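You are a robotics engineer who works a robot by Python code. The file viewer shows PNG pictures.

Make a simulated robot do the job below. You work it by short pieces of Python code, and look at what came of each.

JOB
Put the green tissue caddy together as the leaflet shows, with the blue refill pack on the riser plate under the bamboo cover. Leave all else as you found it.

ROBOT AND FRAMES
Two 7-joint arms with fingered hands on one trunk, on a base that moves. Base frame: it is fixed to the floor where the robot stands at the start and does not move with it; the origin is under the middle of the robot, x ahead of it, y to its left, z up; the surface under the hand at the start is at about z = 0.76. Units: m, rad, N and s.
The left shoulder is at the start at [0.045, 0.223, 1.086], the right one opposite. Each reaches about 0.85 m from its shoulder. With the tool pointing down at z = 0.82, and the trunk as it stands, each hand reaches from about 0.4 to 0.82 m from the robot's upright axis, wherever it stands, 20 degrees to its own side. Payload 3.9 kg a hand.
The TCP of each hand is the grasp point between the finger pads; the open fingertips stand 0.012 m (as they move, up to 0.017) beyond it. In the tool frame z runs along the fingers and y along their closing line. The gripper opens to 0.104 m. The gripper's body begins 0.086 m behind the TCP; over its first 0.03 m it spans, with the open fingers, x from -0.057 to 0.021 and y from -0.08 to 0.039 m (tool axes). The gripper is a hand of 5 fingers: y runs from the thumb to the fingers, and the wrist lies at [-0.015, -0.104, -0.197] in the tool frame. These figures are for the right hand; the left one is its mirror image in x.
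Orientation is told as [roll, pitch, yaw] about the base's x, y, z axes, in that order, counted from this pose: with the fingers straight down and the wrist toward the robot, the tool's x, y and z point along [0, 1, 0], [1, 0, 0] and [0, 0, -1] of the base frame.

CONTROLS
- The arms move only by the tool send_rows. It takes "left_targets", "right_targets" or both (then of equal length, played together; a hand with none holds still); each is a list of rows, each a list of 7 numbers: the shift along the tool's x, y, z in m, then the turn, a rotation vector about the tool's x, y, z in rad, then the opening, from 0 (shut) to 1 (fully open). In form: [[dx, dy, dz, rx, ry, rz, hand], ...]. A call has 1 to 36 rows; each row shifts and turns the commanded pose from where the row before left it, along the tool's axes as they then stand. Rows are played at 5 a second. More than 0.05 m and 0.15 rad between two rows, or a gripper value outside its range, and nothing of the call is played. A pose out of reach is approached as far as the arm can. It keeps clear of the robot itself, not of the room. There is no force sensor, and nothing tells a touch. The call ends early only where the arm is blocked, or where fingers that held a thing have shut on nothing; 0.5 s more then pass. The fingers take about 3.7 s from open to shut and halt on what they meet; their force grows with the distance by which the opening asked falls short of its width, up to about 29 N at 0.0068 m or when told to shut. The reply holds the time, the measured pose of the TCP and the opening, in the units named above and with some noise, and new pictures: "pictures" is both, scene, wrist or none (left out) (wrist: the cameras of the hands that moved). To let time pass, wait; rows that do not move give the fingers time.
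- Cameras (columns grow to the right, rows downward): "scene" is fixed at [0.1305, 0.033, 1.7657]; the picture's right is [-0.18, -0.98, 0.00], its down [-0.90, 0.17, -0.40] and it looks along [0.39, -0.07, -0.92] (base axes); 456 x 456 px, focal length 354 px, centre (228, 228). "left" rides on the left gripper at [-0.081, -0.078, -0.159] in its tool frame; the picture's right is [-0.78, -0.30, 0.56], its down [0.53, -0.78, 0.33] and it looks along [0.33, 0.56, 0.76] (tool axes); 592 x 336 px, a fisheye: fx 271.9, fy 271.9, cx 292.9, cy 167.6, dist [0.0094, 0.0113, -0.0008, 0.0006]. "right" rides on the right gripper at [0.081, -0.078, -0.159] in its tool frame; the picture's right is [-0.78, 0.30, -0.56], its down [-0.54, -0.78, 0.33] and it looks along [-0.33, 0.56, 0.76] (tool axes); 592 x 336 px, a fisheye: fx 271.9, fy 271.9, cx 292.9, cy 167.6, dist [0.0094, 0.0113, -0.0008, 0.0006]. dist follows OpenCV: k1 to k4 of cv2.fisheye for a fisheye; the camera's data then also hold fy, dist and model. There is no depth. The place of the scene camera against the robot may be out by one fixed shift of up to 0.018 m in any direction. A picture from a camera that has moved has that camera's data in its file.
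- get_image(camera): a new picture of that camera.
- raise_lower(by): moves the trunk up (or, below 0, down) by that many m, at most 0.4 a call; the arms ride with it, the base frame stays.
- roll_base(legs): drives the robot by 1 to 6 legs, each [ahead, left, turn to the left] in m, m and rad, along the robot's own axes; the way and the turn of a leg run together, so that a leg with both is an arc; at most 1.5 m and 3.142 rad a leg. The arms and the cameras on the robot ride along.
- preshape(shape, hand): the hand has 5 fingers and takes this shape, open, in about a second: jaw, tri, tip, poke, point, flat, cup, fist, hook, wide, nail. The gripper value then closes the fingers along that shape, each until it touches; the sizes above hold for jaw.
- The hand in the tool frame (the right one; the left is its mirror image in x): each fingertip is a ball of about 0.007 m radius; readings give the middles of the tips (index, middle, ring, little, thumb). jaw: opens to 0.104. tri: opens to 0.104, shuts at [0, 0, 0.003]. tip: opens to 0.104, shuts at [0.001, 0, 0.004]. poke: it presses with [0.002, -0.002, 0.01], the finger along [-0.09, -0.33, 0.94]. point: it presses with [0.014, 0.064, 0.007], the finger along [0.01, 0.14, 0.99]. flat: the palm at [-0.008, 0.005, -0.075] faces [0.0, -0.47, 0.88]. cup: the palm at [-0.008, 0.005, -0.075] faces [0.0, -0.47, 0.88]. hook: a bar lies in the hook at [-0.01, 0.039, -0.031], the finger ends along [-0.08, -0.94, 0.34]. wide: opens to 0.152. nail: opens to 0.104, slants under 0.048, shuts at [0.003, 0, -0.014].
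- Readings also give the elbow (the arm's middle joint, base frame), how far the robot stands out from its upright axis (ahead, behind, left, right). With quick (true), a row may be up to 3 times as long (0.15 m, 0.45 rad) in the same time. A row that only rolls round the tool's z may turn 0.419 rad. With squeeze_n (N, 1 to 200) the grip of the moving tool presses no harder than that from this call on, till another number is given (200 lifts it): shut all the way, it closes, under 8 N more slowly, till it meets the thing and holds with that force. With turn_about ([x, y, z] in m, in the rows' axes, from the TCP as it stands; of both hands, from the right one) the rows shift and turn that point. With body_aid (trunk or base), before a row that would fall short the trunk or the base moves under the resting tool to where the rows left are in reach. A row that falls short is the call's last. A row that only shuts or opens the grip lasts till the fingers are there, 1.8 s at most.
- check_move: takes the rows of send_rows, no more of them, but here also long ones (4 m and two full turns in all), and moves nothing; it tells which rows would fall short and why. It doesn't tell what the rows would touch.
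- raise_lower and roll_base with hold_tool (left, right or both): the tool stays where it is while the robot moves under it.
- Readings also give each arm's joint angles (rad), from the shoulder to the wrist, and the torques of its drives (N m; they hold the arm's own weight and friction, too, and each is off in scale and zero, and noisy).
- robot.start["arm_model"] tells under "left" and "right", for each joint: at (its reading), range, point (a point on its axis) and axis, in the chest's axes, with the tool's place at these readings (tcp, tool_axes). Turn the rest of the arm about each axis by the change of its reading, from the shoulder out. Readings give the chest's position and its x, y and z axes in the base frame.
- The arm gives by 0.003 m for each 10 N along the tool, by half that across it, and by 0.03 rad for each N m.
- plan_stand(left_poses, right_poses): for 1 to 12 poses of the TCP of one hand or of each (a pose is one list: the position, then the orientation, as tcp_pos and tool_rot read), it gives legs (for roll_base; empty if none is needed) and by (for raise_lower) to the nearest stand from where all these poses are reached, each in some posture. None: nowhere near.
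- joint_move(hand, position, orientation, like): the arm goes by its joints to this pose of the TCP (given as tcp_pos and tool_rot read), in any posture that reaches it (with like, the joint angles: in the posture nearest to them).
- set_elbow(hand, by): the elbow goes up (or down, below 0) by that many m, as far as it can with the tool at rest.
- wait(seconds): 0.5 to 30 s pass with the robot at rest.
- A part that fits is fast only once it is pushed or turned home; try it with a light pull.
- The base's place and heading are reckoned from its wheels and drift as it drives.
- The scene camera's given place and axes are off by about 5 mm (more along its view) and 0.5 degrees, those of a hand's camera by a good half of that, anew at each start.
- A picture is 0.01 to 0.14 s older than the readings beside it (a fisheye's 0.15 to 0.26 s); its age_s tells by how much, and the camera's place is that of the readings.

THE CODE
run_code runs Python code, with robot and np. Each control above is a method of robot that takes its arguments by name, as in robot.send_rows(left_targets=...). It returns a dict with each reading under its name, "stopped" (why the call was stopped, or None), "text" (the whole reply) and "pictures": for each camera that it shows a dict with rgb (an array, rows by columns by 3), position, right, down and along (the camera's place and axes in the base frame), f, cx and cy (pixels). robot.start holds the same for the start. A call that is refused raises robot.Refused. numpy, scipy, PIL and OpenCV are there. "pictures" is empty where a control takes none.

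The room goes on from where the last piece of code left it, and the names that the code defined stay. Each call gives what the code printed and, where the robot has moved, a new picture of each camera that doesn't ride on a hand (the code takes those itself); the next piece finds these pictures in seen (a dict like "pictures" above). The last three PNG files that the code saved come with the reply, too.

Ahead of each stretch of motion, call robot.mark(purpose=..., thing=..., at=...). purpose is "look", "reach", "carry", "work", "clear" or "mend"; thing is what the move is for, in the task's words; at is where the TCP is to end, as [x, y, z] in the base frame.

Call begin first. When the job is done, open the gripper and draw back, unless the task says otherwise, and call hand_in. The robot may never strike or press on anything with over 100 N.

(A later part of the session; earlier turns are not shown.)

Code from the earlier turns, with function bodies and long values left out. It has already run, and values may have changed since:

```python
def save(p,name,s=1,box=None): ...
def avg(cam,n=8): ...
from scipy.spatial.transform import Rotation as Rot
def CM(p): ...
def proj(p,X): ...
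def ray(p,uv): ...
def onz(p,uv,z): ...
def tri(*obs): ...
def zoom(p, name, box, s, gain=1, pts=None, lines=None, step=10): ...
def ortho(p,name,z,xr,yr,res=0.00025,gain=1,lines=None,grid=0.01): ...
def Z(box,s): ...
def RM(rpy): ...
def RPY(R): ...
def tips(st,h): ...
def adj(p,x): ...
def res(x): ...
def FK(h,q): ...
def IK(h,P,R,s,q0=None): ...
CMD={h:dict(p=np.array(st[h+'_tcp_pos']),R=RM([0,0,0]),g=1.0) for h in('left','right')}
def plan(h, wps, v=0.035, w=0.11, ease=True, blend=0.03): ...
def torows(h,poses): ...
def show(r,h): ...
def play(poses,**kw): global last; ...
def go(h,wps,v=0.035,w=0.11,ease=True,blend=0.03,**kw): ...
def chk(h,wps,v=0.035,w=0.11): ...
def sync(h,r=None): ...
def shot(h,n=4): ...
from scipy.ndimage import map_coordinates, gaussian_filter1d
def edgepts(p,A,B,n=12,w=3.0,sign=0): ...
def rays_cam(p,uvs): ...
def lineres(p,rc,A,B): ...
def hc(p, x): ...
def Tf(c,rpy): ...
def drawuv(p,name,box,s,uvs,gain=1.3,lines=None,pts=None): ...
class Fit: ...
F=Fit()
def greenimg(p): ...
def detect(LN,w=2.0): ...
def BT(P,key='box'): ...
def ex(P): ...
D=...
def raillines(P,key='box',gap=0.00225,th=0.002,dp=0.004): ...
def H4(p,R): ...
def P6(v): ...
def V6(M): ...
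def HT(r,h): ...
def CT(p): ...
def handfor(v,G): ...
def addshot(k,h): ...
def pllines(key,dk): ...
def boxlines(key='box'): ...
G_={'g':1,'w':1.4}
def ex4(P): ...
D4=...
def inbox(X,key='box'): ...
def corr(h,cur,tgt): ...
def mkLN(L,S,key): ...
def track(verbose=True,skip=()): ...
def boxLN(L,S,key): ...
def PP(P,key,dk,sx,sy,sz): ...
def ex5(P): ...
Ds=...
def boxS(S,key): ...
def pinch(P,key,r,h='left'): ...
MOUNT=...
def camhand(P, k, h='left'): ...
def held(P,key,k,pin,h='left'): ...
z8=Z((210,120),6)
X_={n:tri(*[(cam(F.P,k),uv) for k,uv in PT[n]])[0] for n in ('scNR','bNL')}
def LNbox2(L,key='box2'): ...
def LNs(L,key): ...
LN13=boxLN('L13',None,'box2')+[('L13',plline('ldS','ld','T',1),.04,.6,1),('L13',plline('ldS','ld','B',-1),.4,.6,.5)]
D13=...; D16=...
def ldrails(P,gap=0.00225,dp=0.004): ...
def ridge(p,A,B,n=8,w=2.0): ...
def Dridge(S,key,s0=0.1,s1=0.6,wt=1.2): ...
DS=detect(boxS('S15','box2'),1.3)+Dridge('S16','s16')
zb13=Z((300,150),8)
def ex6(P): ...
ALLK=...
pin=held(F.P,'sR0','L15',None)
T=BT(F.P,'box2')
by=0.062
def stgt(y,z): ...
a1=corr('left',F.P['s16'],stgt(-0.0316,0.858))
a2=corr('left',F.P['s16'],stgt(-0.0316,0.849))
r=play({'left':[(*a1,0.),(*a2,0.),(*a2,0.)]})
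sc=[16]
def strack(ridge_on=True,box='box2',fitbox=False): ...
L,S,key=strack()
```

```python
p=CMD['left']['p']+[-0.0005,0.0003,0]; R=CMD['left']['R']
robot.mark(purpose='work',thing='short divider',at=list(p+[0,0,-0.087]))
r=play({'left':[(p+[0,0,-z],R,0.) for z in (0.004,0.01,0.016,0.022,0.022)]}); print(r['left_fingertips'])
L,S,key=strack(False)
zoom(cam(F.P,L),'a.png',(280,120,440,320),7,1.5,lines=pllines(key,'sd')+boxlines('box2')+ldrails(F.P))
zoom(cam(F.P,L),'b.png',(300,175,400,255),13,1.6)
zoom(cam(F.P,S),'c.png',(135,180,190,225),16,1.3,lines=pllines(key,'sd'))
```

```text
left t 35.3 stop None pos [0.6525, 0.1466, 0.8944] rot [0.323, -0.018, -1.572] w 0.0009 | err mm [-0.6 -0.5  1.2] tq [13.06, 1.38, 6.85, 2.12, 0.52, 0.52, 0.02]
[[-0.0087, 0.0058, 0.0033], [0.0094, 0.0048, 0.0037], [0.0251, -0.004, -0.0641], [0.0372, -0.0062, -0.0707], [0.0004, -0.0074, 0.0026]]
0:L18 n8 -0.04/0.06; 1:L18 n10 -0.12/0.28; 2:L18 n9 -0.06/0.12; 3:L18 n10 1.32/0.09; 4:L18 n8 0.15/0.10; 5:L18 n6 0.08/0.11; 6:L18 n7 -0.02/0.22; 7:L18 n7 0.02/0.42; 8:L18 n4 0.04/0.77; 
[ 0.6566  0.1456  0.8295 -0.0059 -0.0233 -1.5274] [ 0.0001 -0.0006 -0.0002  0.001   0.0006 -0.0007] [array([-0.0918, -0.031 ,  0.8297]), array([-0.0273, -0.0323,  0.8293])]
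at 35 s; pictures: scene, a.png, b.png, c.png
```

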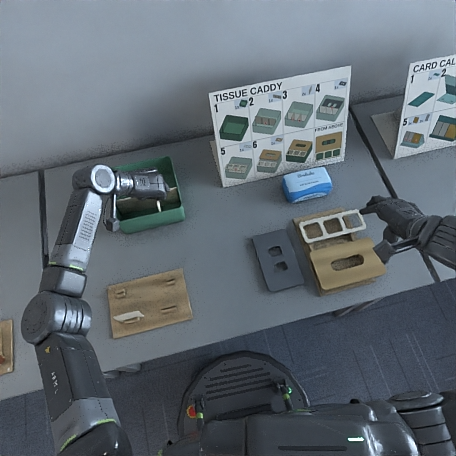

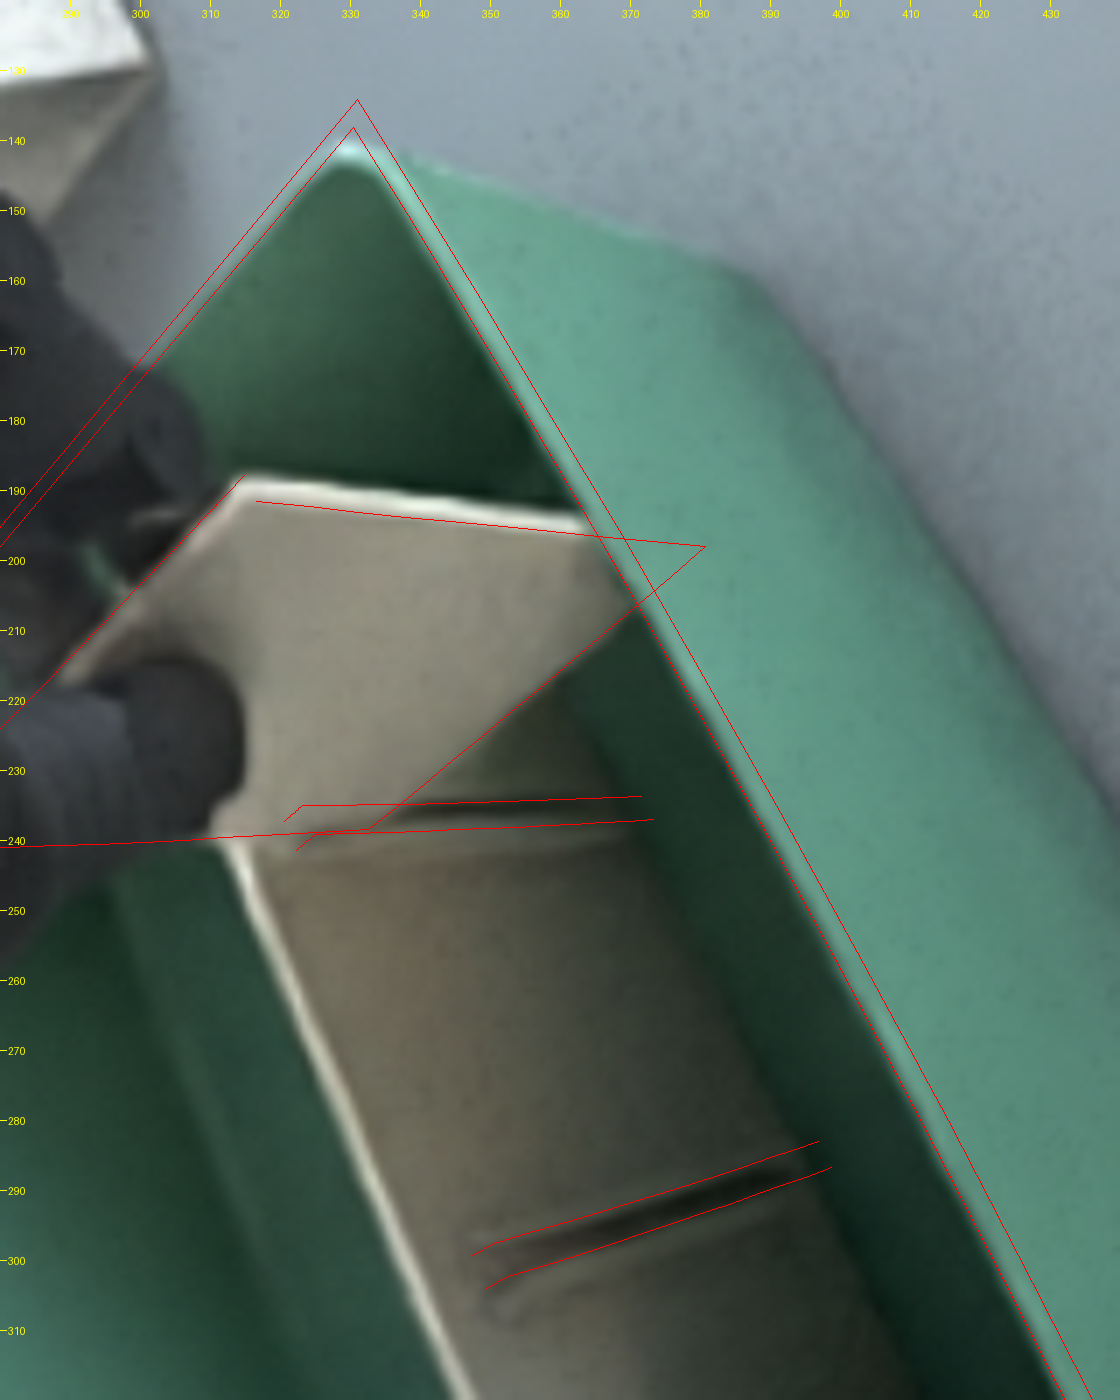

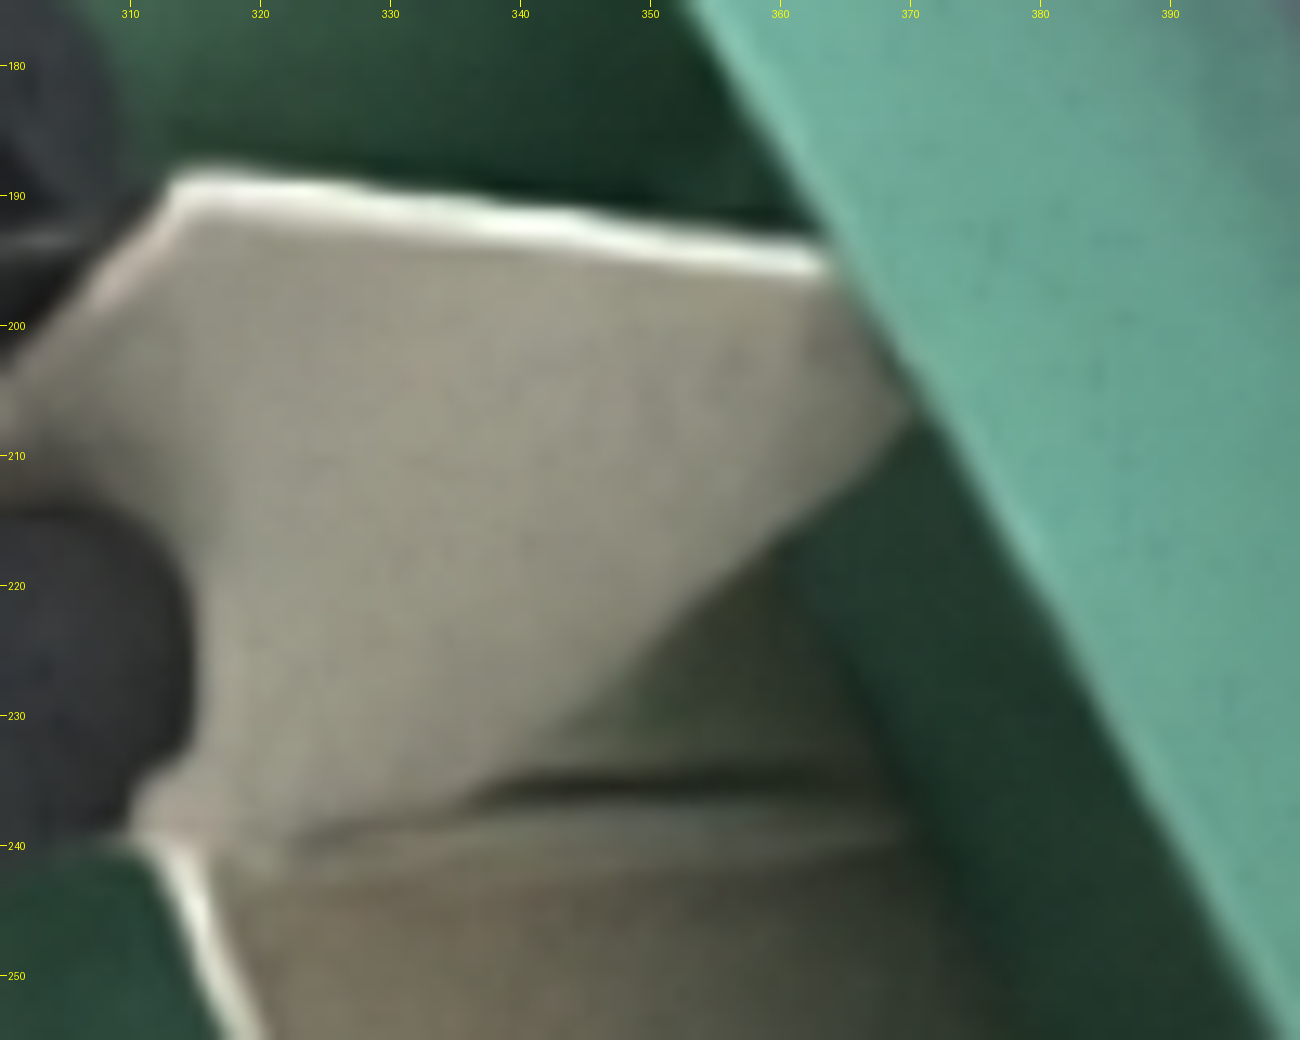

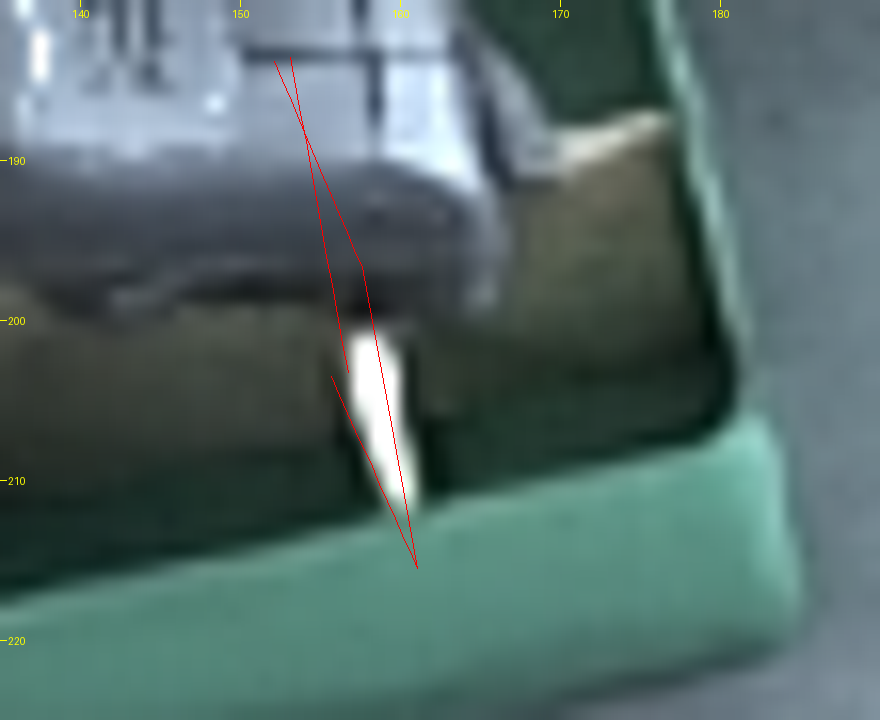

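```python
tp=CMD['left']['p']+[0.0005,-0.001,-0.0685]
robot.mark(purpose='work',thing='short divider',at=list(tp))
ps=plan('left',[(tp,None,None)],v=0.011); r=play({'left':ps+[ps[-1]]}); print(r['left_fingertips'])
addshot('L19','left')
F.add('s19',stgt(-0.0316,0.7635),0.01)
zoom(cam(F.P,'L19'),'a.png',(220,100,440,336),5.5,1.5,lines=pllines('s19','sd')+boxlines('box2'))
```

```text
left t 37.2 stop None pos [0.653, 0.143, 0.8323] rot [0.327, -0.019, -1.573] w 0.0009 | err mm [-0.6 -3.1  7.6] tq [9.85, 0.13, 3.65, 1.28, 0.18, 0.06, 0.08]
[[-0.0087, 0.0058, 0.0033], [0.0086, 0.0044, 0.0022], [0.0251, -0.004, -0.0641], [0.0372, -0.0062, -0.0707], [0.0009, -0.0079, 0.0038]]
at 37 s; pictures: scene, a.png
```

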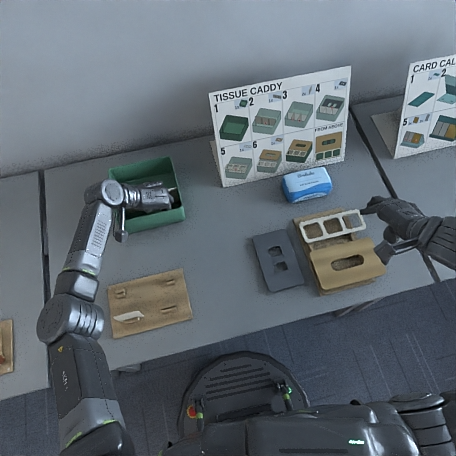

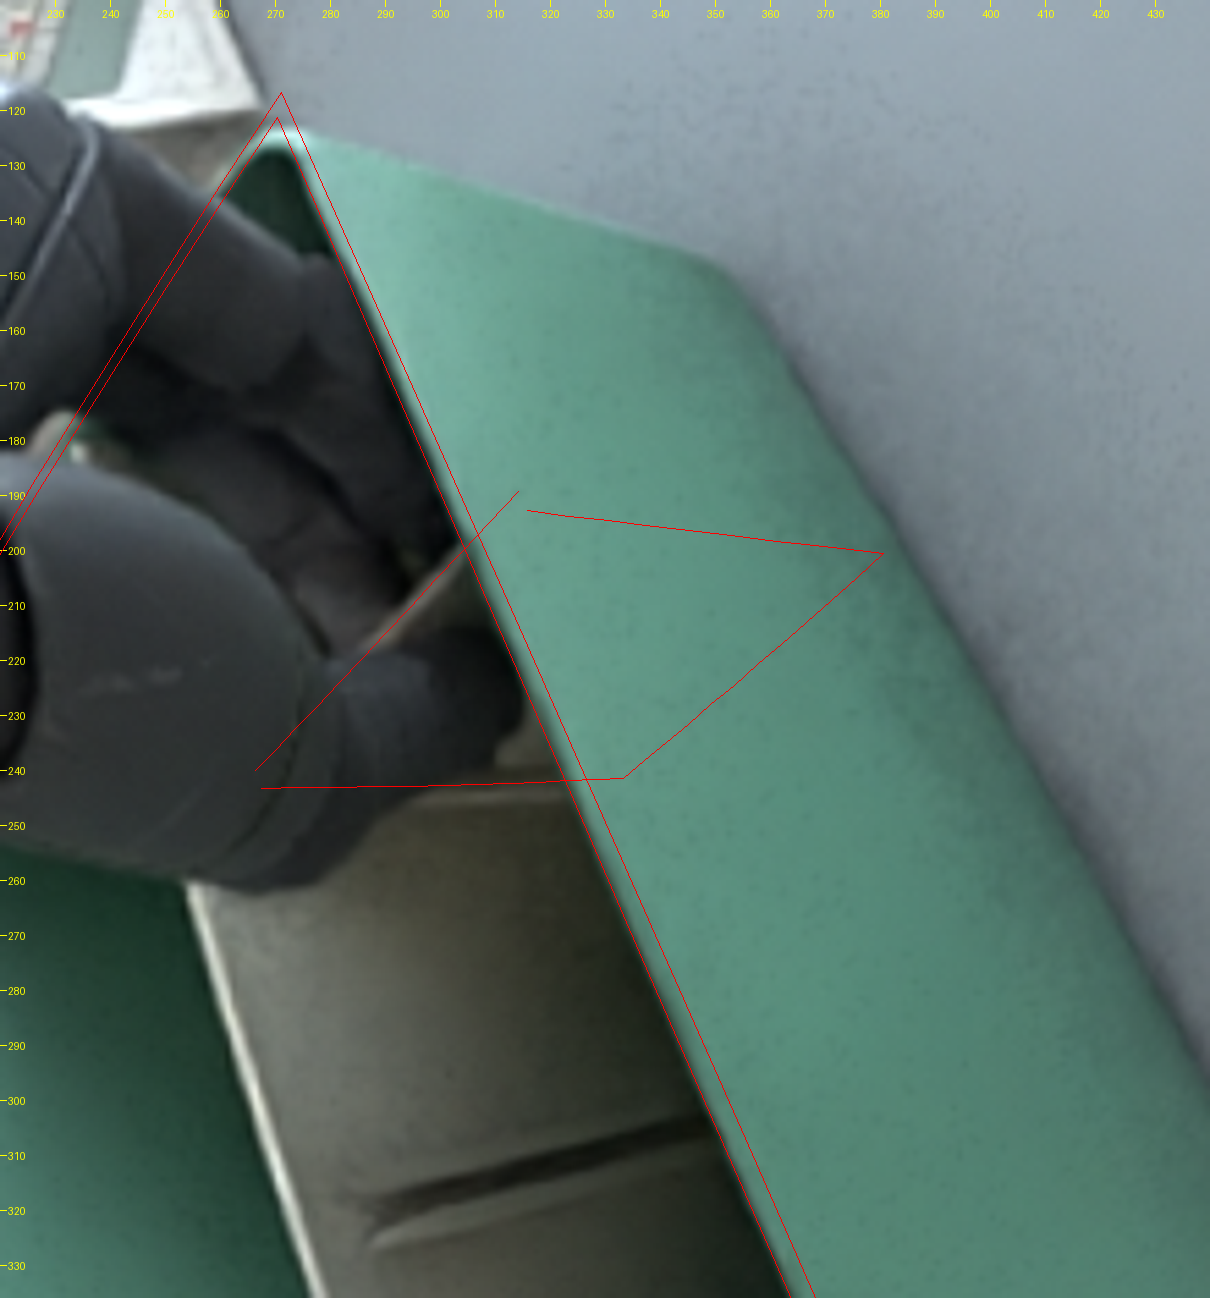

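```python
p=CMD['left']['p']+[0,0,0.005];R=CMD['left']['R']
robot.mark(purpose='clear',thing='short divider',at=list(p+[0,0,0.06]))
r=play({'left':[(p,R,0.0),(p,R,0.18)]})
g2=np.array([0.356,0.2665,0.8325])
robot.mark(purpose='reach',thing='second short divider',at=list(g2))
wps=[(p+[0,0,0.065],None,None),([0.56,0.185,0.905],[0.3,0,-1.0],0.26),([0.40,0.25,0.885],[0.3,0,-0.05],None),(g2+[0.003,0,0.04],[0.3,0,0.057],0.26),(g2,None,0.22)]
t=chk('left',wps,v=0.028)
if t.startswith('every'):
    ps=plan('left',wps,v=0.026,blend=0.012); r=play({'left':ps+[ps[-1]]}); print(r['left_fingertips'],r['left_joint angles'])
    addshot('L20','left'); addshot('S20','scene')
    zoom(cam(F.P,'L20'),'a.png',(170,0,470,336),4.5,1.2,pts=tips(r,'left'),lines=pllines('sL0','sd'))
    zoom(cam(F.P,'S20'),'c.png',(100,150,195,240),13,1.5,pts=plline('s19','sd','T',0)(F.P))
```

```text
left t 38.8 stop None pos [0.6533, 0.1445, 0.8302] rot [0.322, -0.018, -1.573] w 0.0218 | err mm [-0.3 -1.6  0.5] tq [12.97, 1.18, 5.86, 2.45, 0.55, 0.36, 0.09]
every row is in reach
left fingertips at the last pose, as now bent (base frame): [[0.377, 0.259, 0.828], [0.371, 0.275, 0.834], [0.348, 0.272, 0.896], [0.347, 0.281, 0.904], [0.339, 0.265, 0.831]]
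left t 44.8 stop None pos [0.3562, 0.2671, 0.8352] rot [0.295, 0.002, 0.059] w 0.0223 | err mm [0.2 0.6 2.7] tq [5.7, 8.59, 6.49, 2.23, -0.65, 0.08, 0.0]
[[-0.0087, 0.0181, 0.0042], [0.0091, 0.018, 0.0041], [0.0251, -0.007, -0.0551], [0.0365, -0.008, -0.062], [-0.0001, -0.0186, 0.0032]] [0.75, 1.052, -1.218, 2.375, 0.298, -1.635, 1.185]
at 45 s; pictures: scene, a.png, c.png
```

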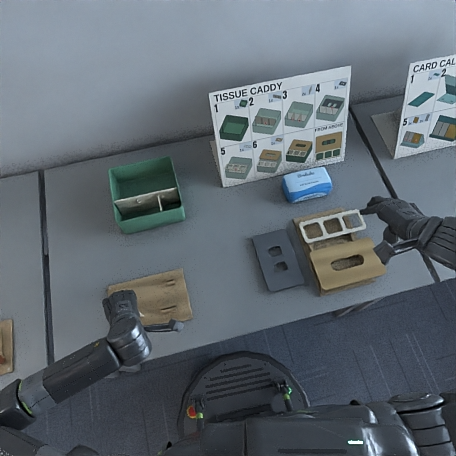

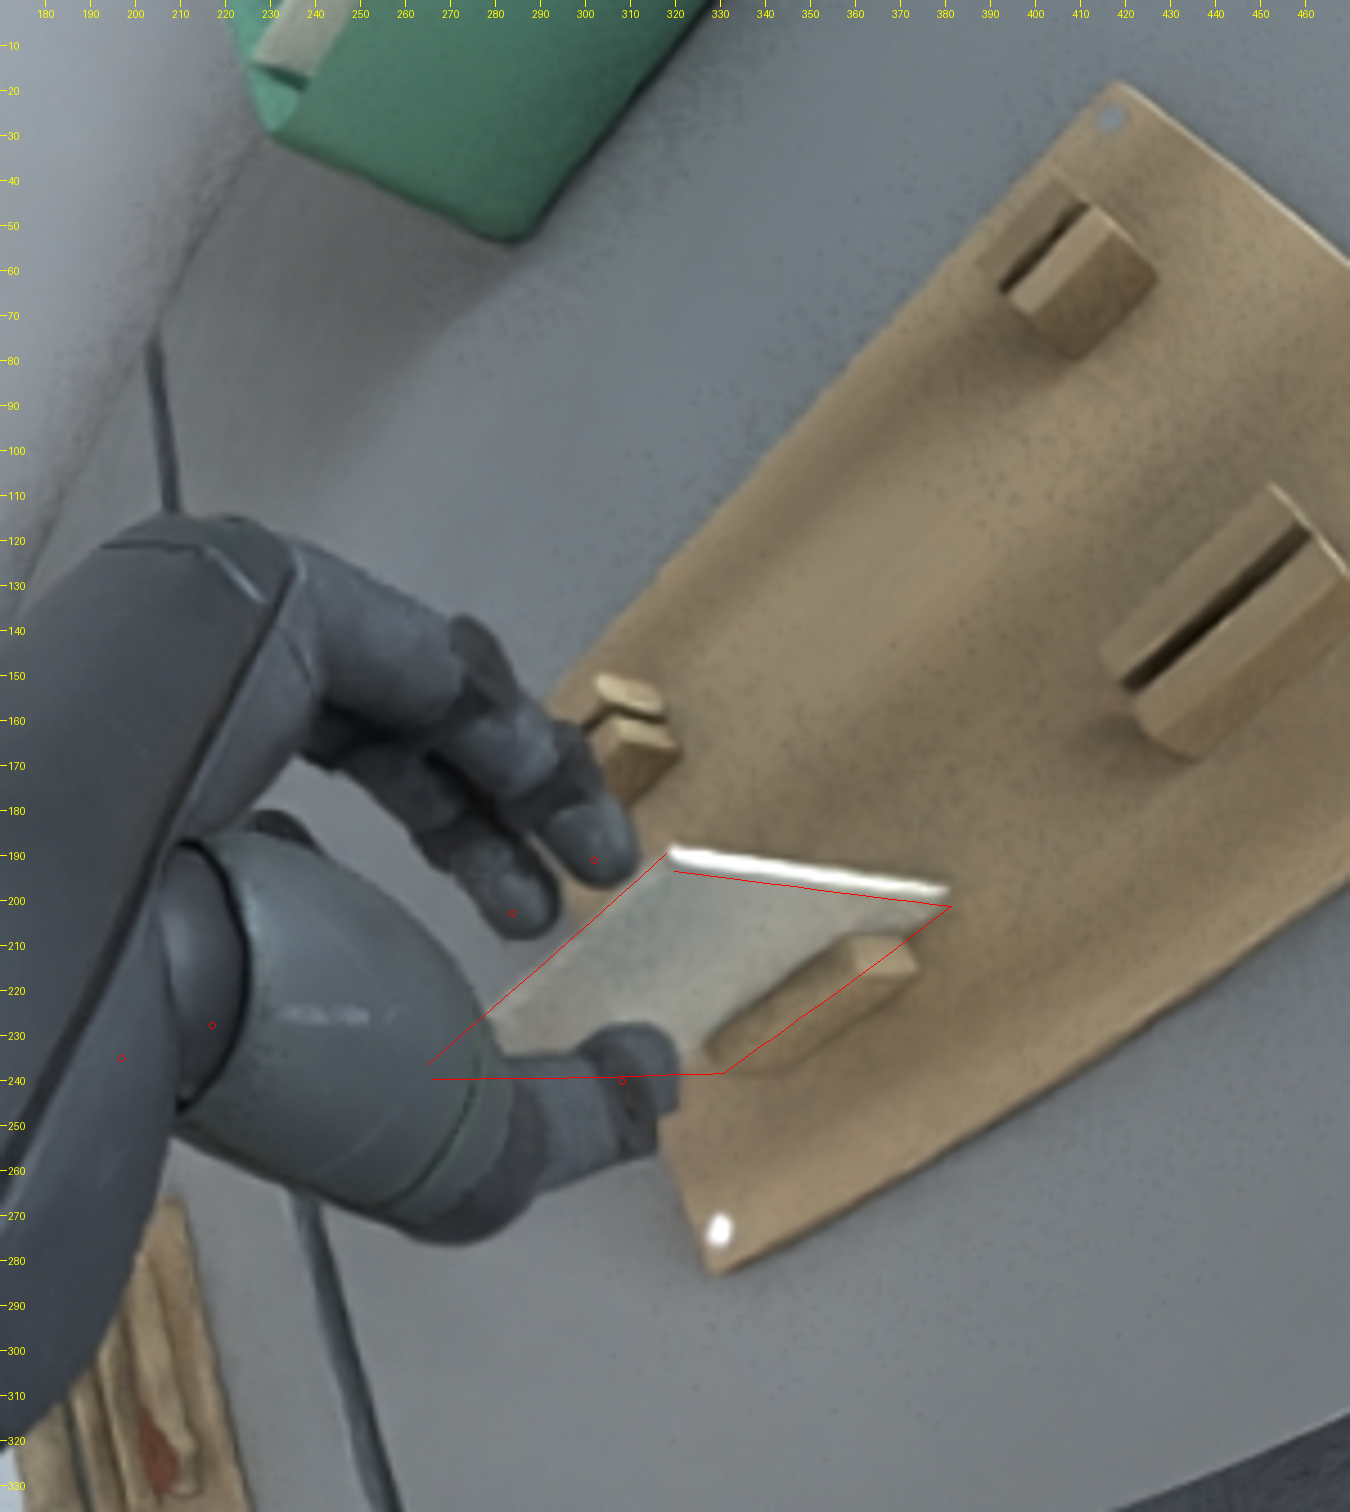

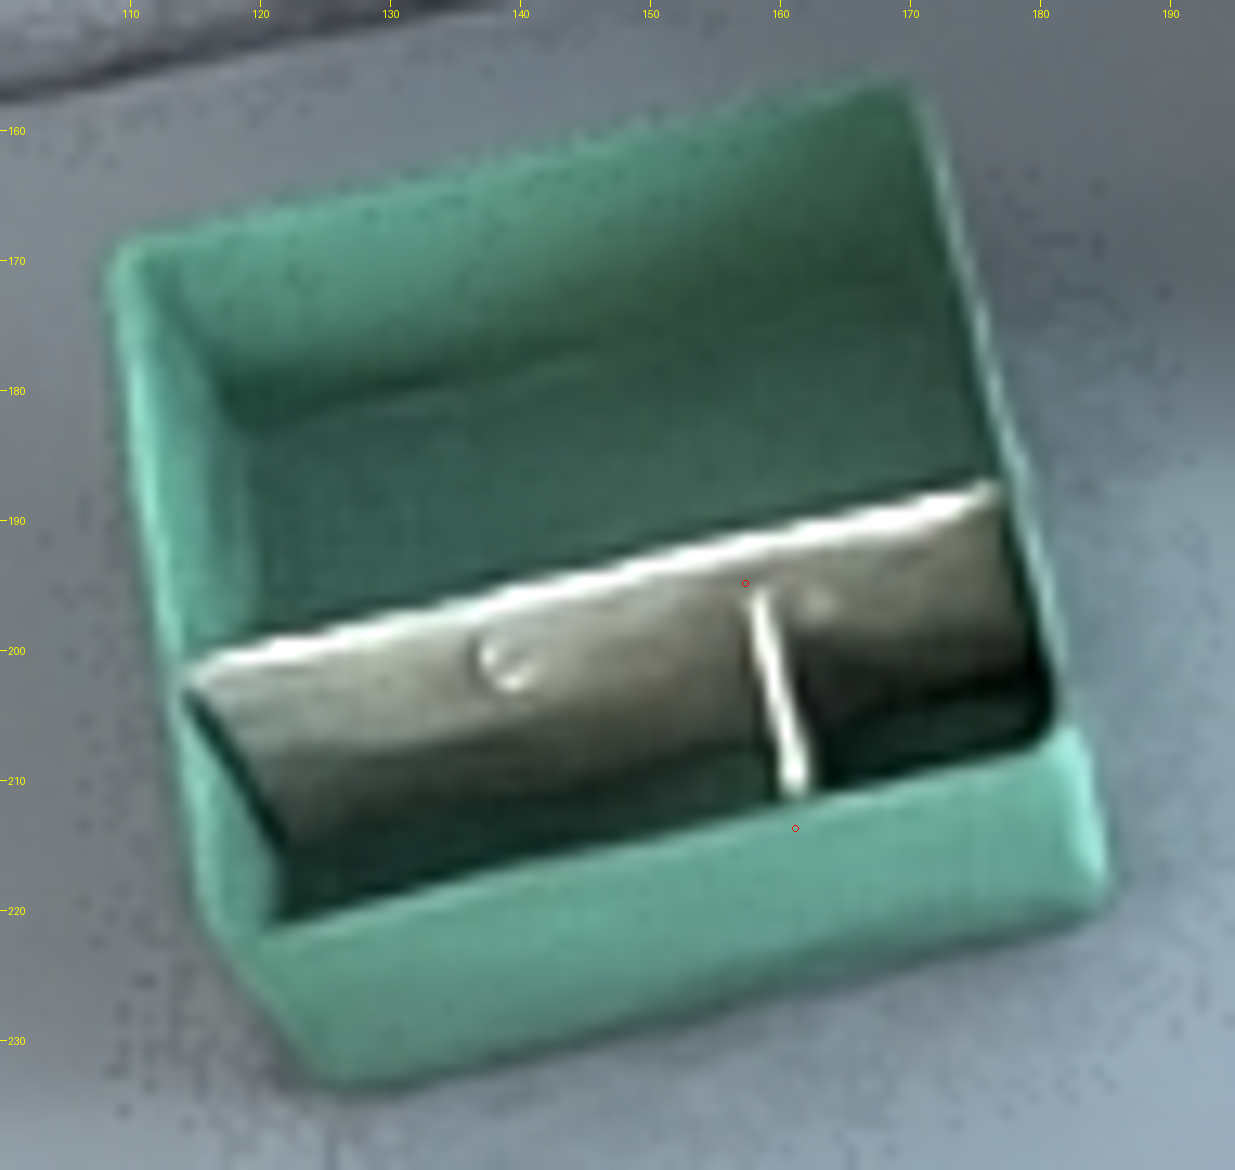

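```python
F.add('bs20',F.P['bs15'],0.02)
for key,S in (('bs15','S15'),('bs20','S20')):
    for w in (1.6,1.3): F.solve(mkres(detect(boxS(S,key),w)),[key])
dB=F.P['bs20']-F.P['bs15']; print('box shift',dB)
F.add('box3',F.P['box2']+dB,[.0006,.0006,.004]); F.P['ldS2']=F.P['ldS'].copy(); F.P['ldS']=F.P['ldS']+np.r_[dB[:2],0,0,0,dB[2]]; F.pri['ldS']=F.P['ldS'].copy()
F.sig['nL20']=np.array([.0012]*3+[.003]*3); z9=Z((170,0),4.5)
X_={n:tri(*[(cam(F.P,k),uv) for k,uv in PT[n]])[0] for n in ('scFR','scNR','bNL')}
F.solve(mkres(detect([('L20',plline('sL0','sd','T',1),.1,.7,1),('L20',plline('sL0','sd','R',1),.1,.9,1)],2.5),KN=[('L20',X_['scFR'],z9(1111,118))]*4+[('L20',X_['bNL'],z9(709,1276))]),['nL20'])
p=CMD['left']['p'];R=CMD['left']['R']
r=play({'left':[(p,R,0.0)]},squeeze_n=8); print(r['left_fingertips'])
IM['L20']['st']=r; pin=held(F.P,'sL0','L20',None); print(pin)
G2=np.linalg.inv(camhand(F.P,'L17'))@P6(F.P['s17'])
T=BT(F.P,'box3'); by=F.P['box3'][2]-0.002
tp,tR=handfor(stgt(0.0316,0.862),G2); tp=tp+[0.002,0,0]; print(tp,RPY(tR))
wps=[(p+[0,0,0.035],None,None),([0.45,0.25,0.925],[0.3,0,-0.35],None),([0.56,0.23,0.943],[0.3,0,-1.05],None),(tp,tR,None)]
t=chk('left',wps,v=0.028)
if t.startswith('every'):
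    robot.mark(purpose='carry',thing='second short divider',at=list(tp))
    ps=plan('left',wps,v=0.026,w=0.11,blend=0.012); r=play({'left':ps+[ps[-1]]}); print(r['left_fingertips'],r['left_joint angles'])
    L,S,key='L21','S21','s21'; sc[0]=21
    addshot(L,'left'); addshot(S,'scene'); F.sig['n'+L]=np.array([.0012]*3+[.003]*3)
    F.add(key,V6(camhand(F.P,L)@G2),[.01,.01,.01,.1,.1,.1])
    for w in (6,3,1.6):
        Dd=detect(LNbox2(L,'box3'),min(w,3))+detect(LNs(L,key),w)
        F.solve(mkres(Dd,extra=lambda P:held(P,key,L,pin)),[key,'n'+L])
    report(Dd); print(F.P[key],F.P['n'+L],[inbox(x,'box3') for x in plline(key,'sd','B',0)(F.P)],held(F.P,key,L,pin))
    drawuv(cam(F.P,L),'a.png',(240,90,440,336),6,[u for d in Dd for u in d[2]],1.5,lines=pllines(key,'sd')+boxlines('box3')+ldrails(F.P))
    zoom(cam(F.P,S),'c.png',(115,175,190,230),16,1.3,lines=pllines(key,'sd'))
```

```text
box shift [-0.0006 -0.0006  0.0014]
left t 46.1 stop None pos [0.3561, 0.2673, 0.835] rot [0.295, 0.001, 0.059] w 0.0002 | err mm [0.1 0.8 2.5] tq [5.85, 8.02, 6.61, 2.23, -0.6, -0.01, 0.05]
[[-0.009, 0.0059, 0.0038], [0.0083, 0.0063, 0.0043], [0.0249, -0.0068, -0.0584], [0.0366, -0.0081, -0.0646], [-0.0005, -0.008, 0.0034]]
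[-0.0003 -0.0007  0.0637]
[0.6517 0.2074 0.9294] [ 0.3198 -0.0186 -1.5792]
every row is in reach
left fingertips at the last pose, as now bent (base frame): [[0.645, 0.2, 0.924], [0.661, 0.2, 0.93], [0.658, 0.215, 0.994], [0.666, 0.216, 1.003], [0.653, 0.214, 0.928]]
left t 51.3 stop None pos [0.651, 0.207, 0.9305] rot [0.317, -0.019, -1.58] w 0.0002 | err mm [-0.7 -0.4  1.1] tq [13.49, 1.41, 7.19, 2.02, 0.69, 0.39, 0.1]
[[-0.009, 0.0059, 0.0038], [0.0083, 0.0063, 0.0043], [0.0249, -0.0046, -0.0659], [0.0368, -0.0044, -0.0705], [-0.001, -0.0077, 0.0036]] [1.307, 0.504, -0.991, 0.843, 1.691, -1.285, -1.506]
0:L21 n10 -0.07/0.13; 1:L21 n10 -0.30/0.25; 2:L21 n5 0.36/0.14; 3:L21 n10 0.67/0.28; 4:L21 n6 0.04/0.60; 5:L21 n6 0.11/0.17; 6:L21 n9 -0.05/0.17; 7:L21 n8 0.02/0.21; 8:L21 n6 0.02/0.17; 
[ 0.6564  0.2084  0.8642  0.0262  0.0217 -1.5303] [-0.0006  0.0003  0.001   0.     -0.0007 -0.0025] [array([-0.0873,  0.0325,  0.8633]), array([-0.0228,  0.0309,  0.865 ])] [np.float64(-0.5377114499222779), np.float64(-0.3611556150628673), np.float64(-0.8531488450635588)]
at 51 s; pictures: scene, a.png, c.png
```

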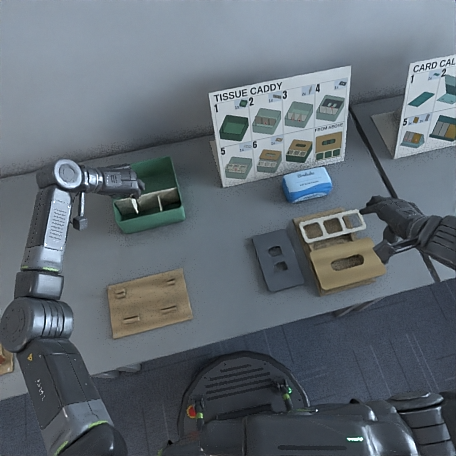

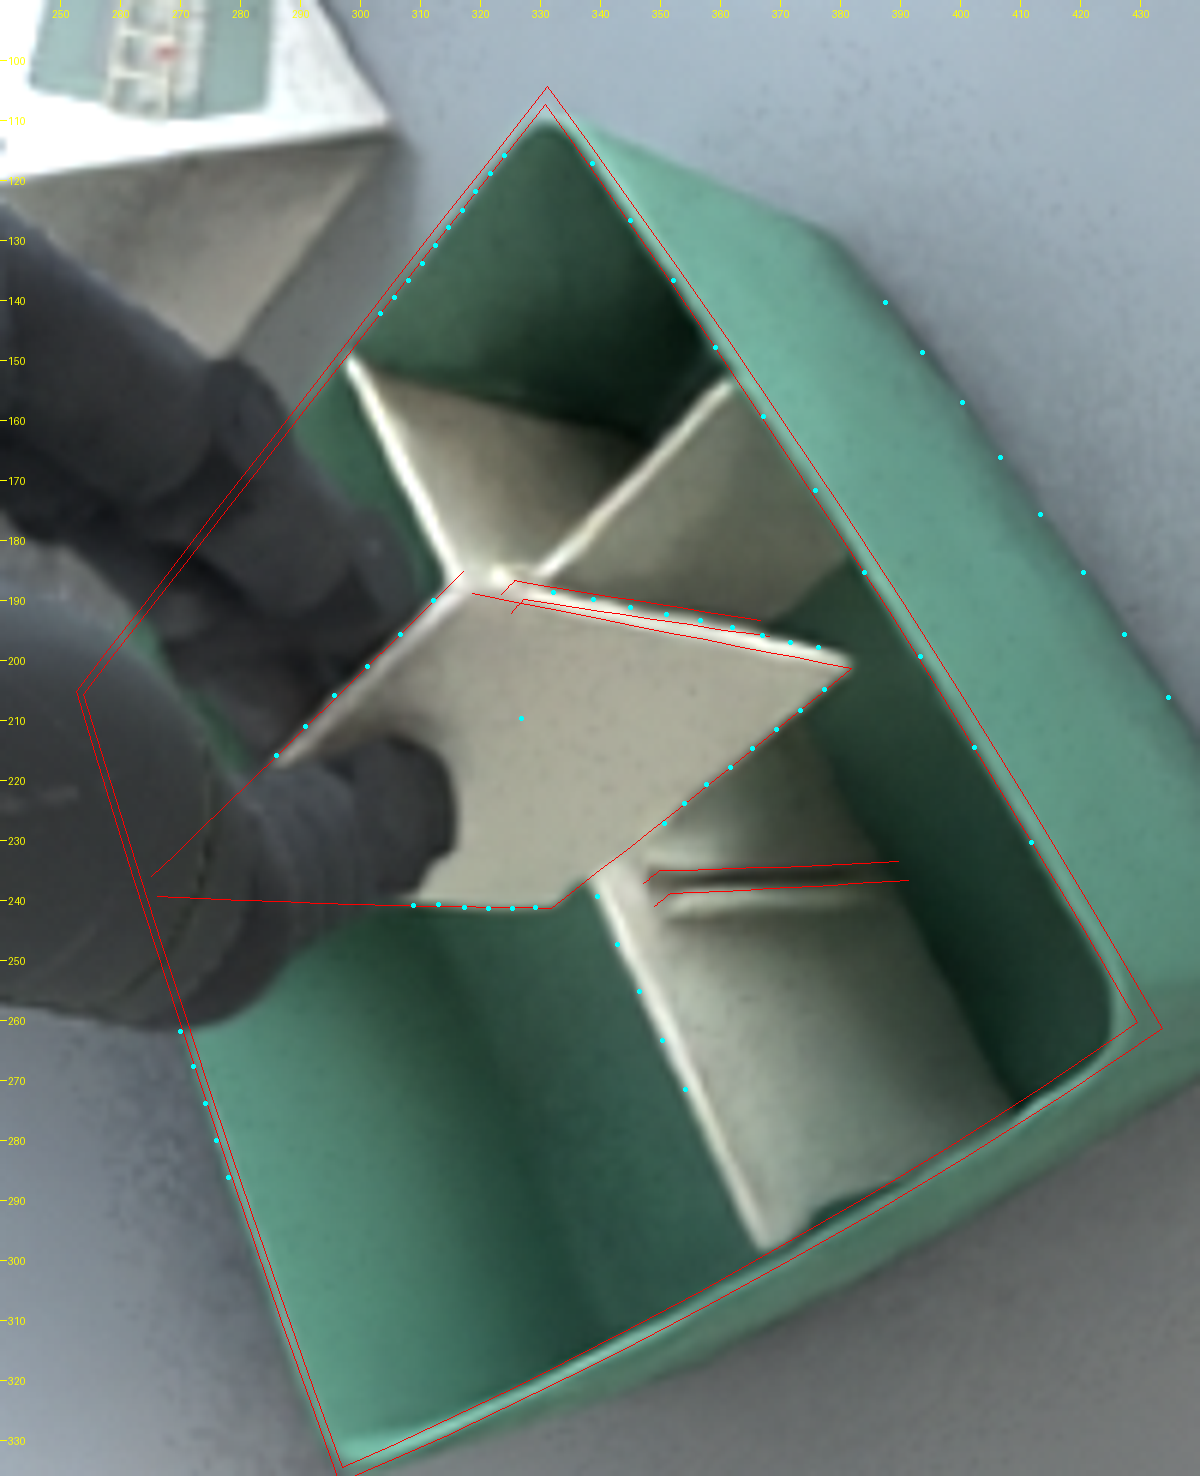

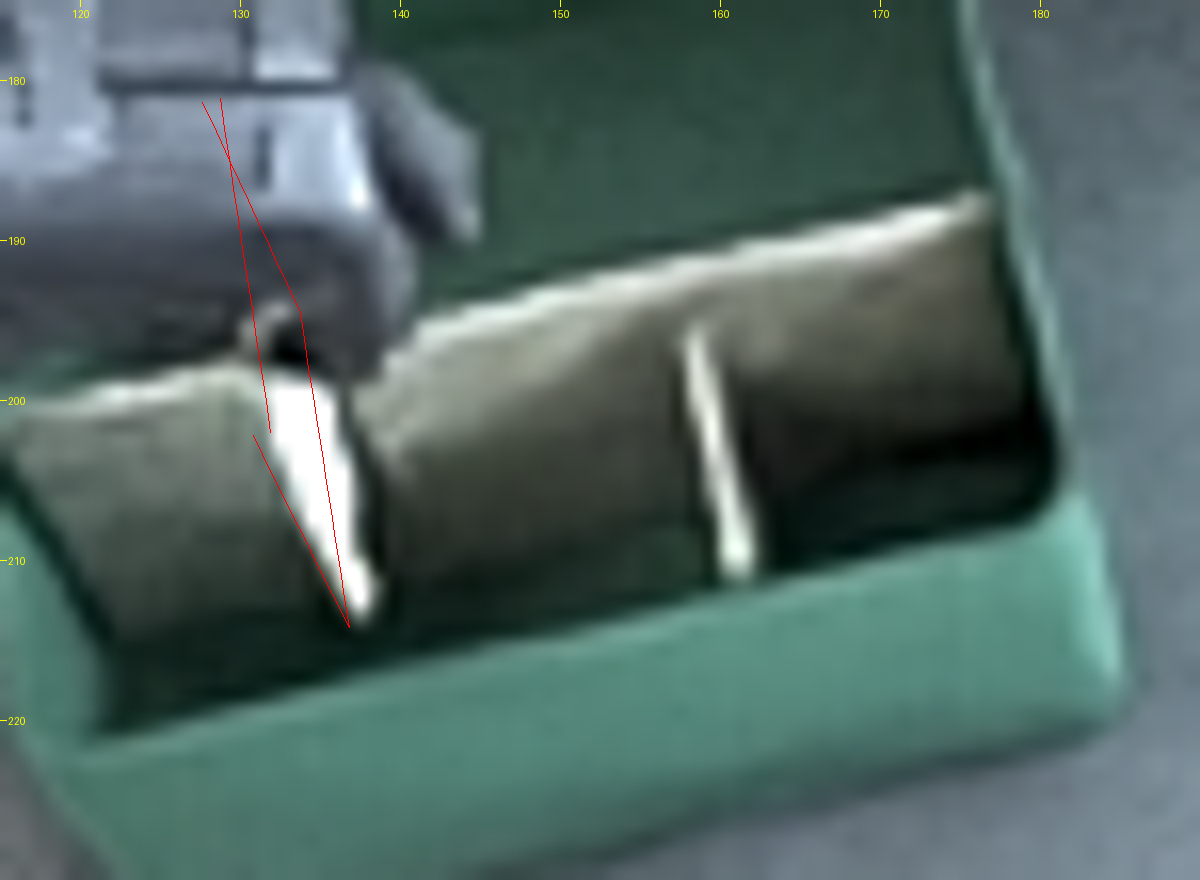

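```python
def LNbox2(L,key='box3'): return [(L,boxline('R','t',1,key),.07,.3,1),(L,boxline('F','t',1,key),.1,.85,1),(L,boxline('B','t',0,key),.55,.85,1,G_),(L,boxline('L','t',1,key),.08,.14,1,{'n':4}),(L,boxline('L','t',1,key),.45,.7,.7,{'n':6}),(L,plline('ldS','ld','T',1),.75,.95,1,{'n':6}),(L,plline('ldS','ld','T',1),.04,.15,1,{'n':4})]
for w in (2,1.6):
    Dd=detect(LNbox2(L,'box3'),w)+detect(LNs(L,key),w)
    F.solve(mkres(Dd,extra=lambda P:held(P,key,L,pin)),[key,'n'+L])
report(Dd); print(F.P[key],F.P['n'+L],[inbox(x,'box3') for x in plline(key,'sd','B',0)(F.P)])
zq=Z((240,90),6)
for z in (0.837,0.839): print([inbox(onz(cam(F.P,L),zq(*q),z),'box3') for q in ((720,391),(555,560))])
a1=corr('left',F.P[key],stgt(0.0317,0.858)); a2=corr('left',F.P[key],stgt(0.0317,0.8485))
robot.mark(purpose='carry',thing='second short divider',at=list(a2[0]))
r=play({'left':[(*a1,0.),(*a2,0.),(*a2,0.)]}); print(r['left_fingertips'])
L,S,key=strack(False,'box3')
zoom(cam(F.P,L),'a.png',(270,90,440,320),6,1.5,lines=pllines(key,'sd')+boxlines('box3')+ldrails(F.P))
zoom(cam(F.P,L),'b.png',(310,175,410,255),13,1.6)
zoom(cam(F.P,S),'c.png',(115,175,190,230),14,1.3,lines=pllines(key,'sd'))
```

```text
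0:L21 n10 0.08/0.13; 1:L21 n10 -0.25/0.22; 2:L21 n10 0.10/0.06; 3:L21 n4 -0.46/0.13; 4:L21 n6 0.15/0.17; 5:L21 n6 0.29/0.11; 6:L21 n4 -0.18/0.07; 7:L21 n6 0.12/0.19; 8:L21 n10 -0.08/0.38; 9:L21 n8 0.03/0.19; 10:L21 n6 -0.01/0.18; 
[ 0.6565  0.2075  0.8635  0.0199  0.0206 -1.5316] [-0.0004 -0.0002  0.0021 -0.0004 -0.0012 -0.0027] [array([-0.0872,  0.0316,  0.8629]), array([-0.0227,  0.0299,  0.8642])]
[array([-0.0817, -0.0334,  0.837 ]), array([-0.0356, -0.0343,  0.837 ])]
[array([-0.0826, -0.032 ,  0.839 ]), array([-0.0369, -0.0329,  0.839 ])]
left t 52.0 stop None pos [0.6502, 0.2096, 0.9166] rot [0.305, -0.044, -1.554] w 0.0002 | err mm [0.5 0.2 2.1] tq [12.48, 1.71, 5.73, 1.99, 0.44, 0.11, 0.04]
[[-0.008, 0.0057, 0.0042], [0.0083, 0.0063, 0.0043], [0.0249, -0.0046, -0.0659], [0.0368, -0.0044, -0.0705], [-0.0003, -0.0077, 0.0034]]
0:L22 n10 -0.12/0.13; 1:L22 n10 -0.08/0.31; 2:L22 n10 -0.11/0.13; 3:L22 n4 -0.20/0.31; 4:L22 n6 0.22/0.07; 5:L22 n6 0.10/0.13; 6:L22 n4 0.16/0.13; 7:L22 n6 0.08/0.14; 8:L22 n10 -0.00/0.18; 9:L22 n8 0.03/0.16; 10:L22 n6 0.02/0.31; 
[ 0.6538  0.2083  0.8516  0.0203 -0.0041 -1.5068] [-0.0019 -0.0008  0.0001  0.0013 -0.0035  0.0005] [array([-0.0899,  0.0318,  0.8509]), array([-0.0254,  0.0318,  0.8523])]
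at 52 s; pictures: scene, a.png, b.png, c.png
```

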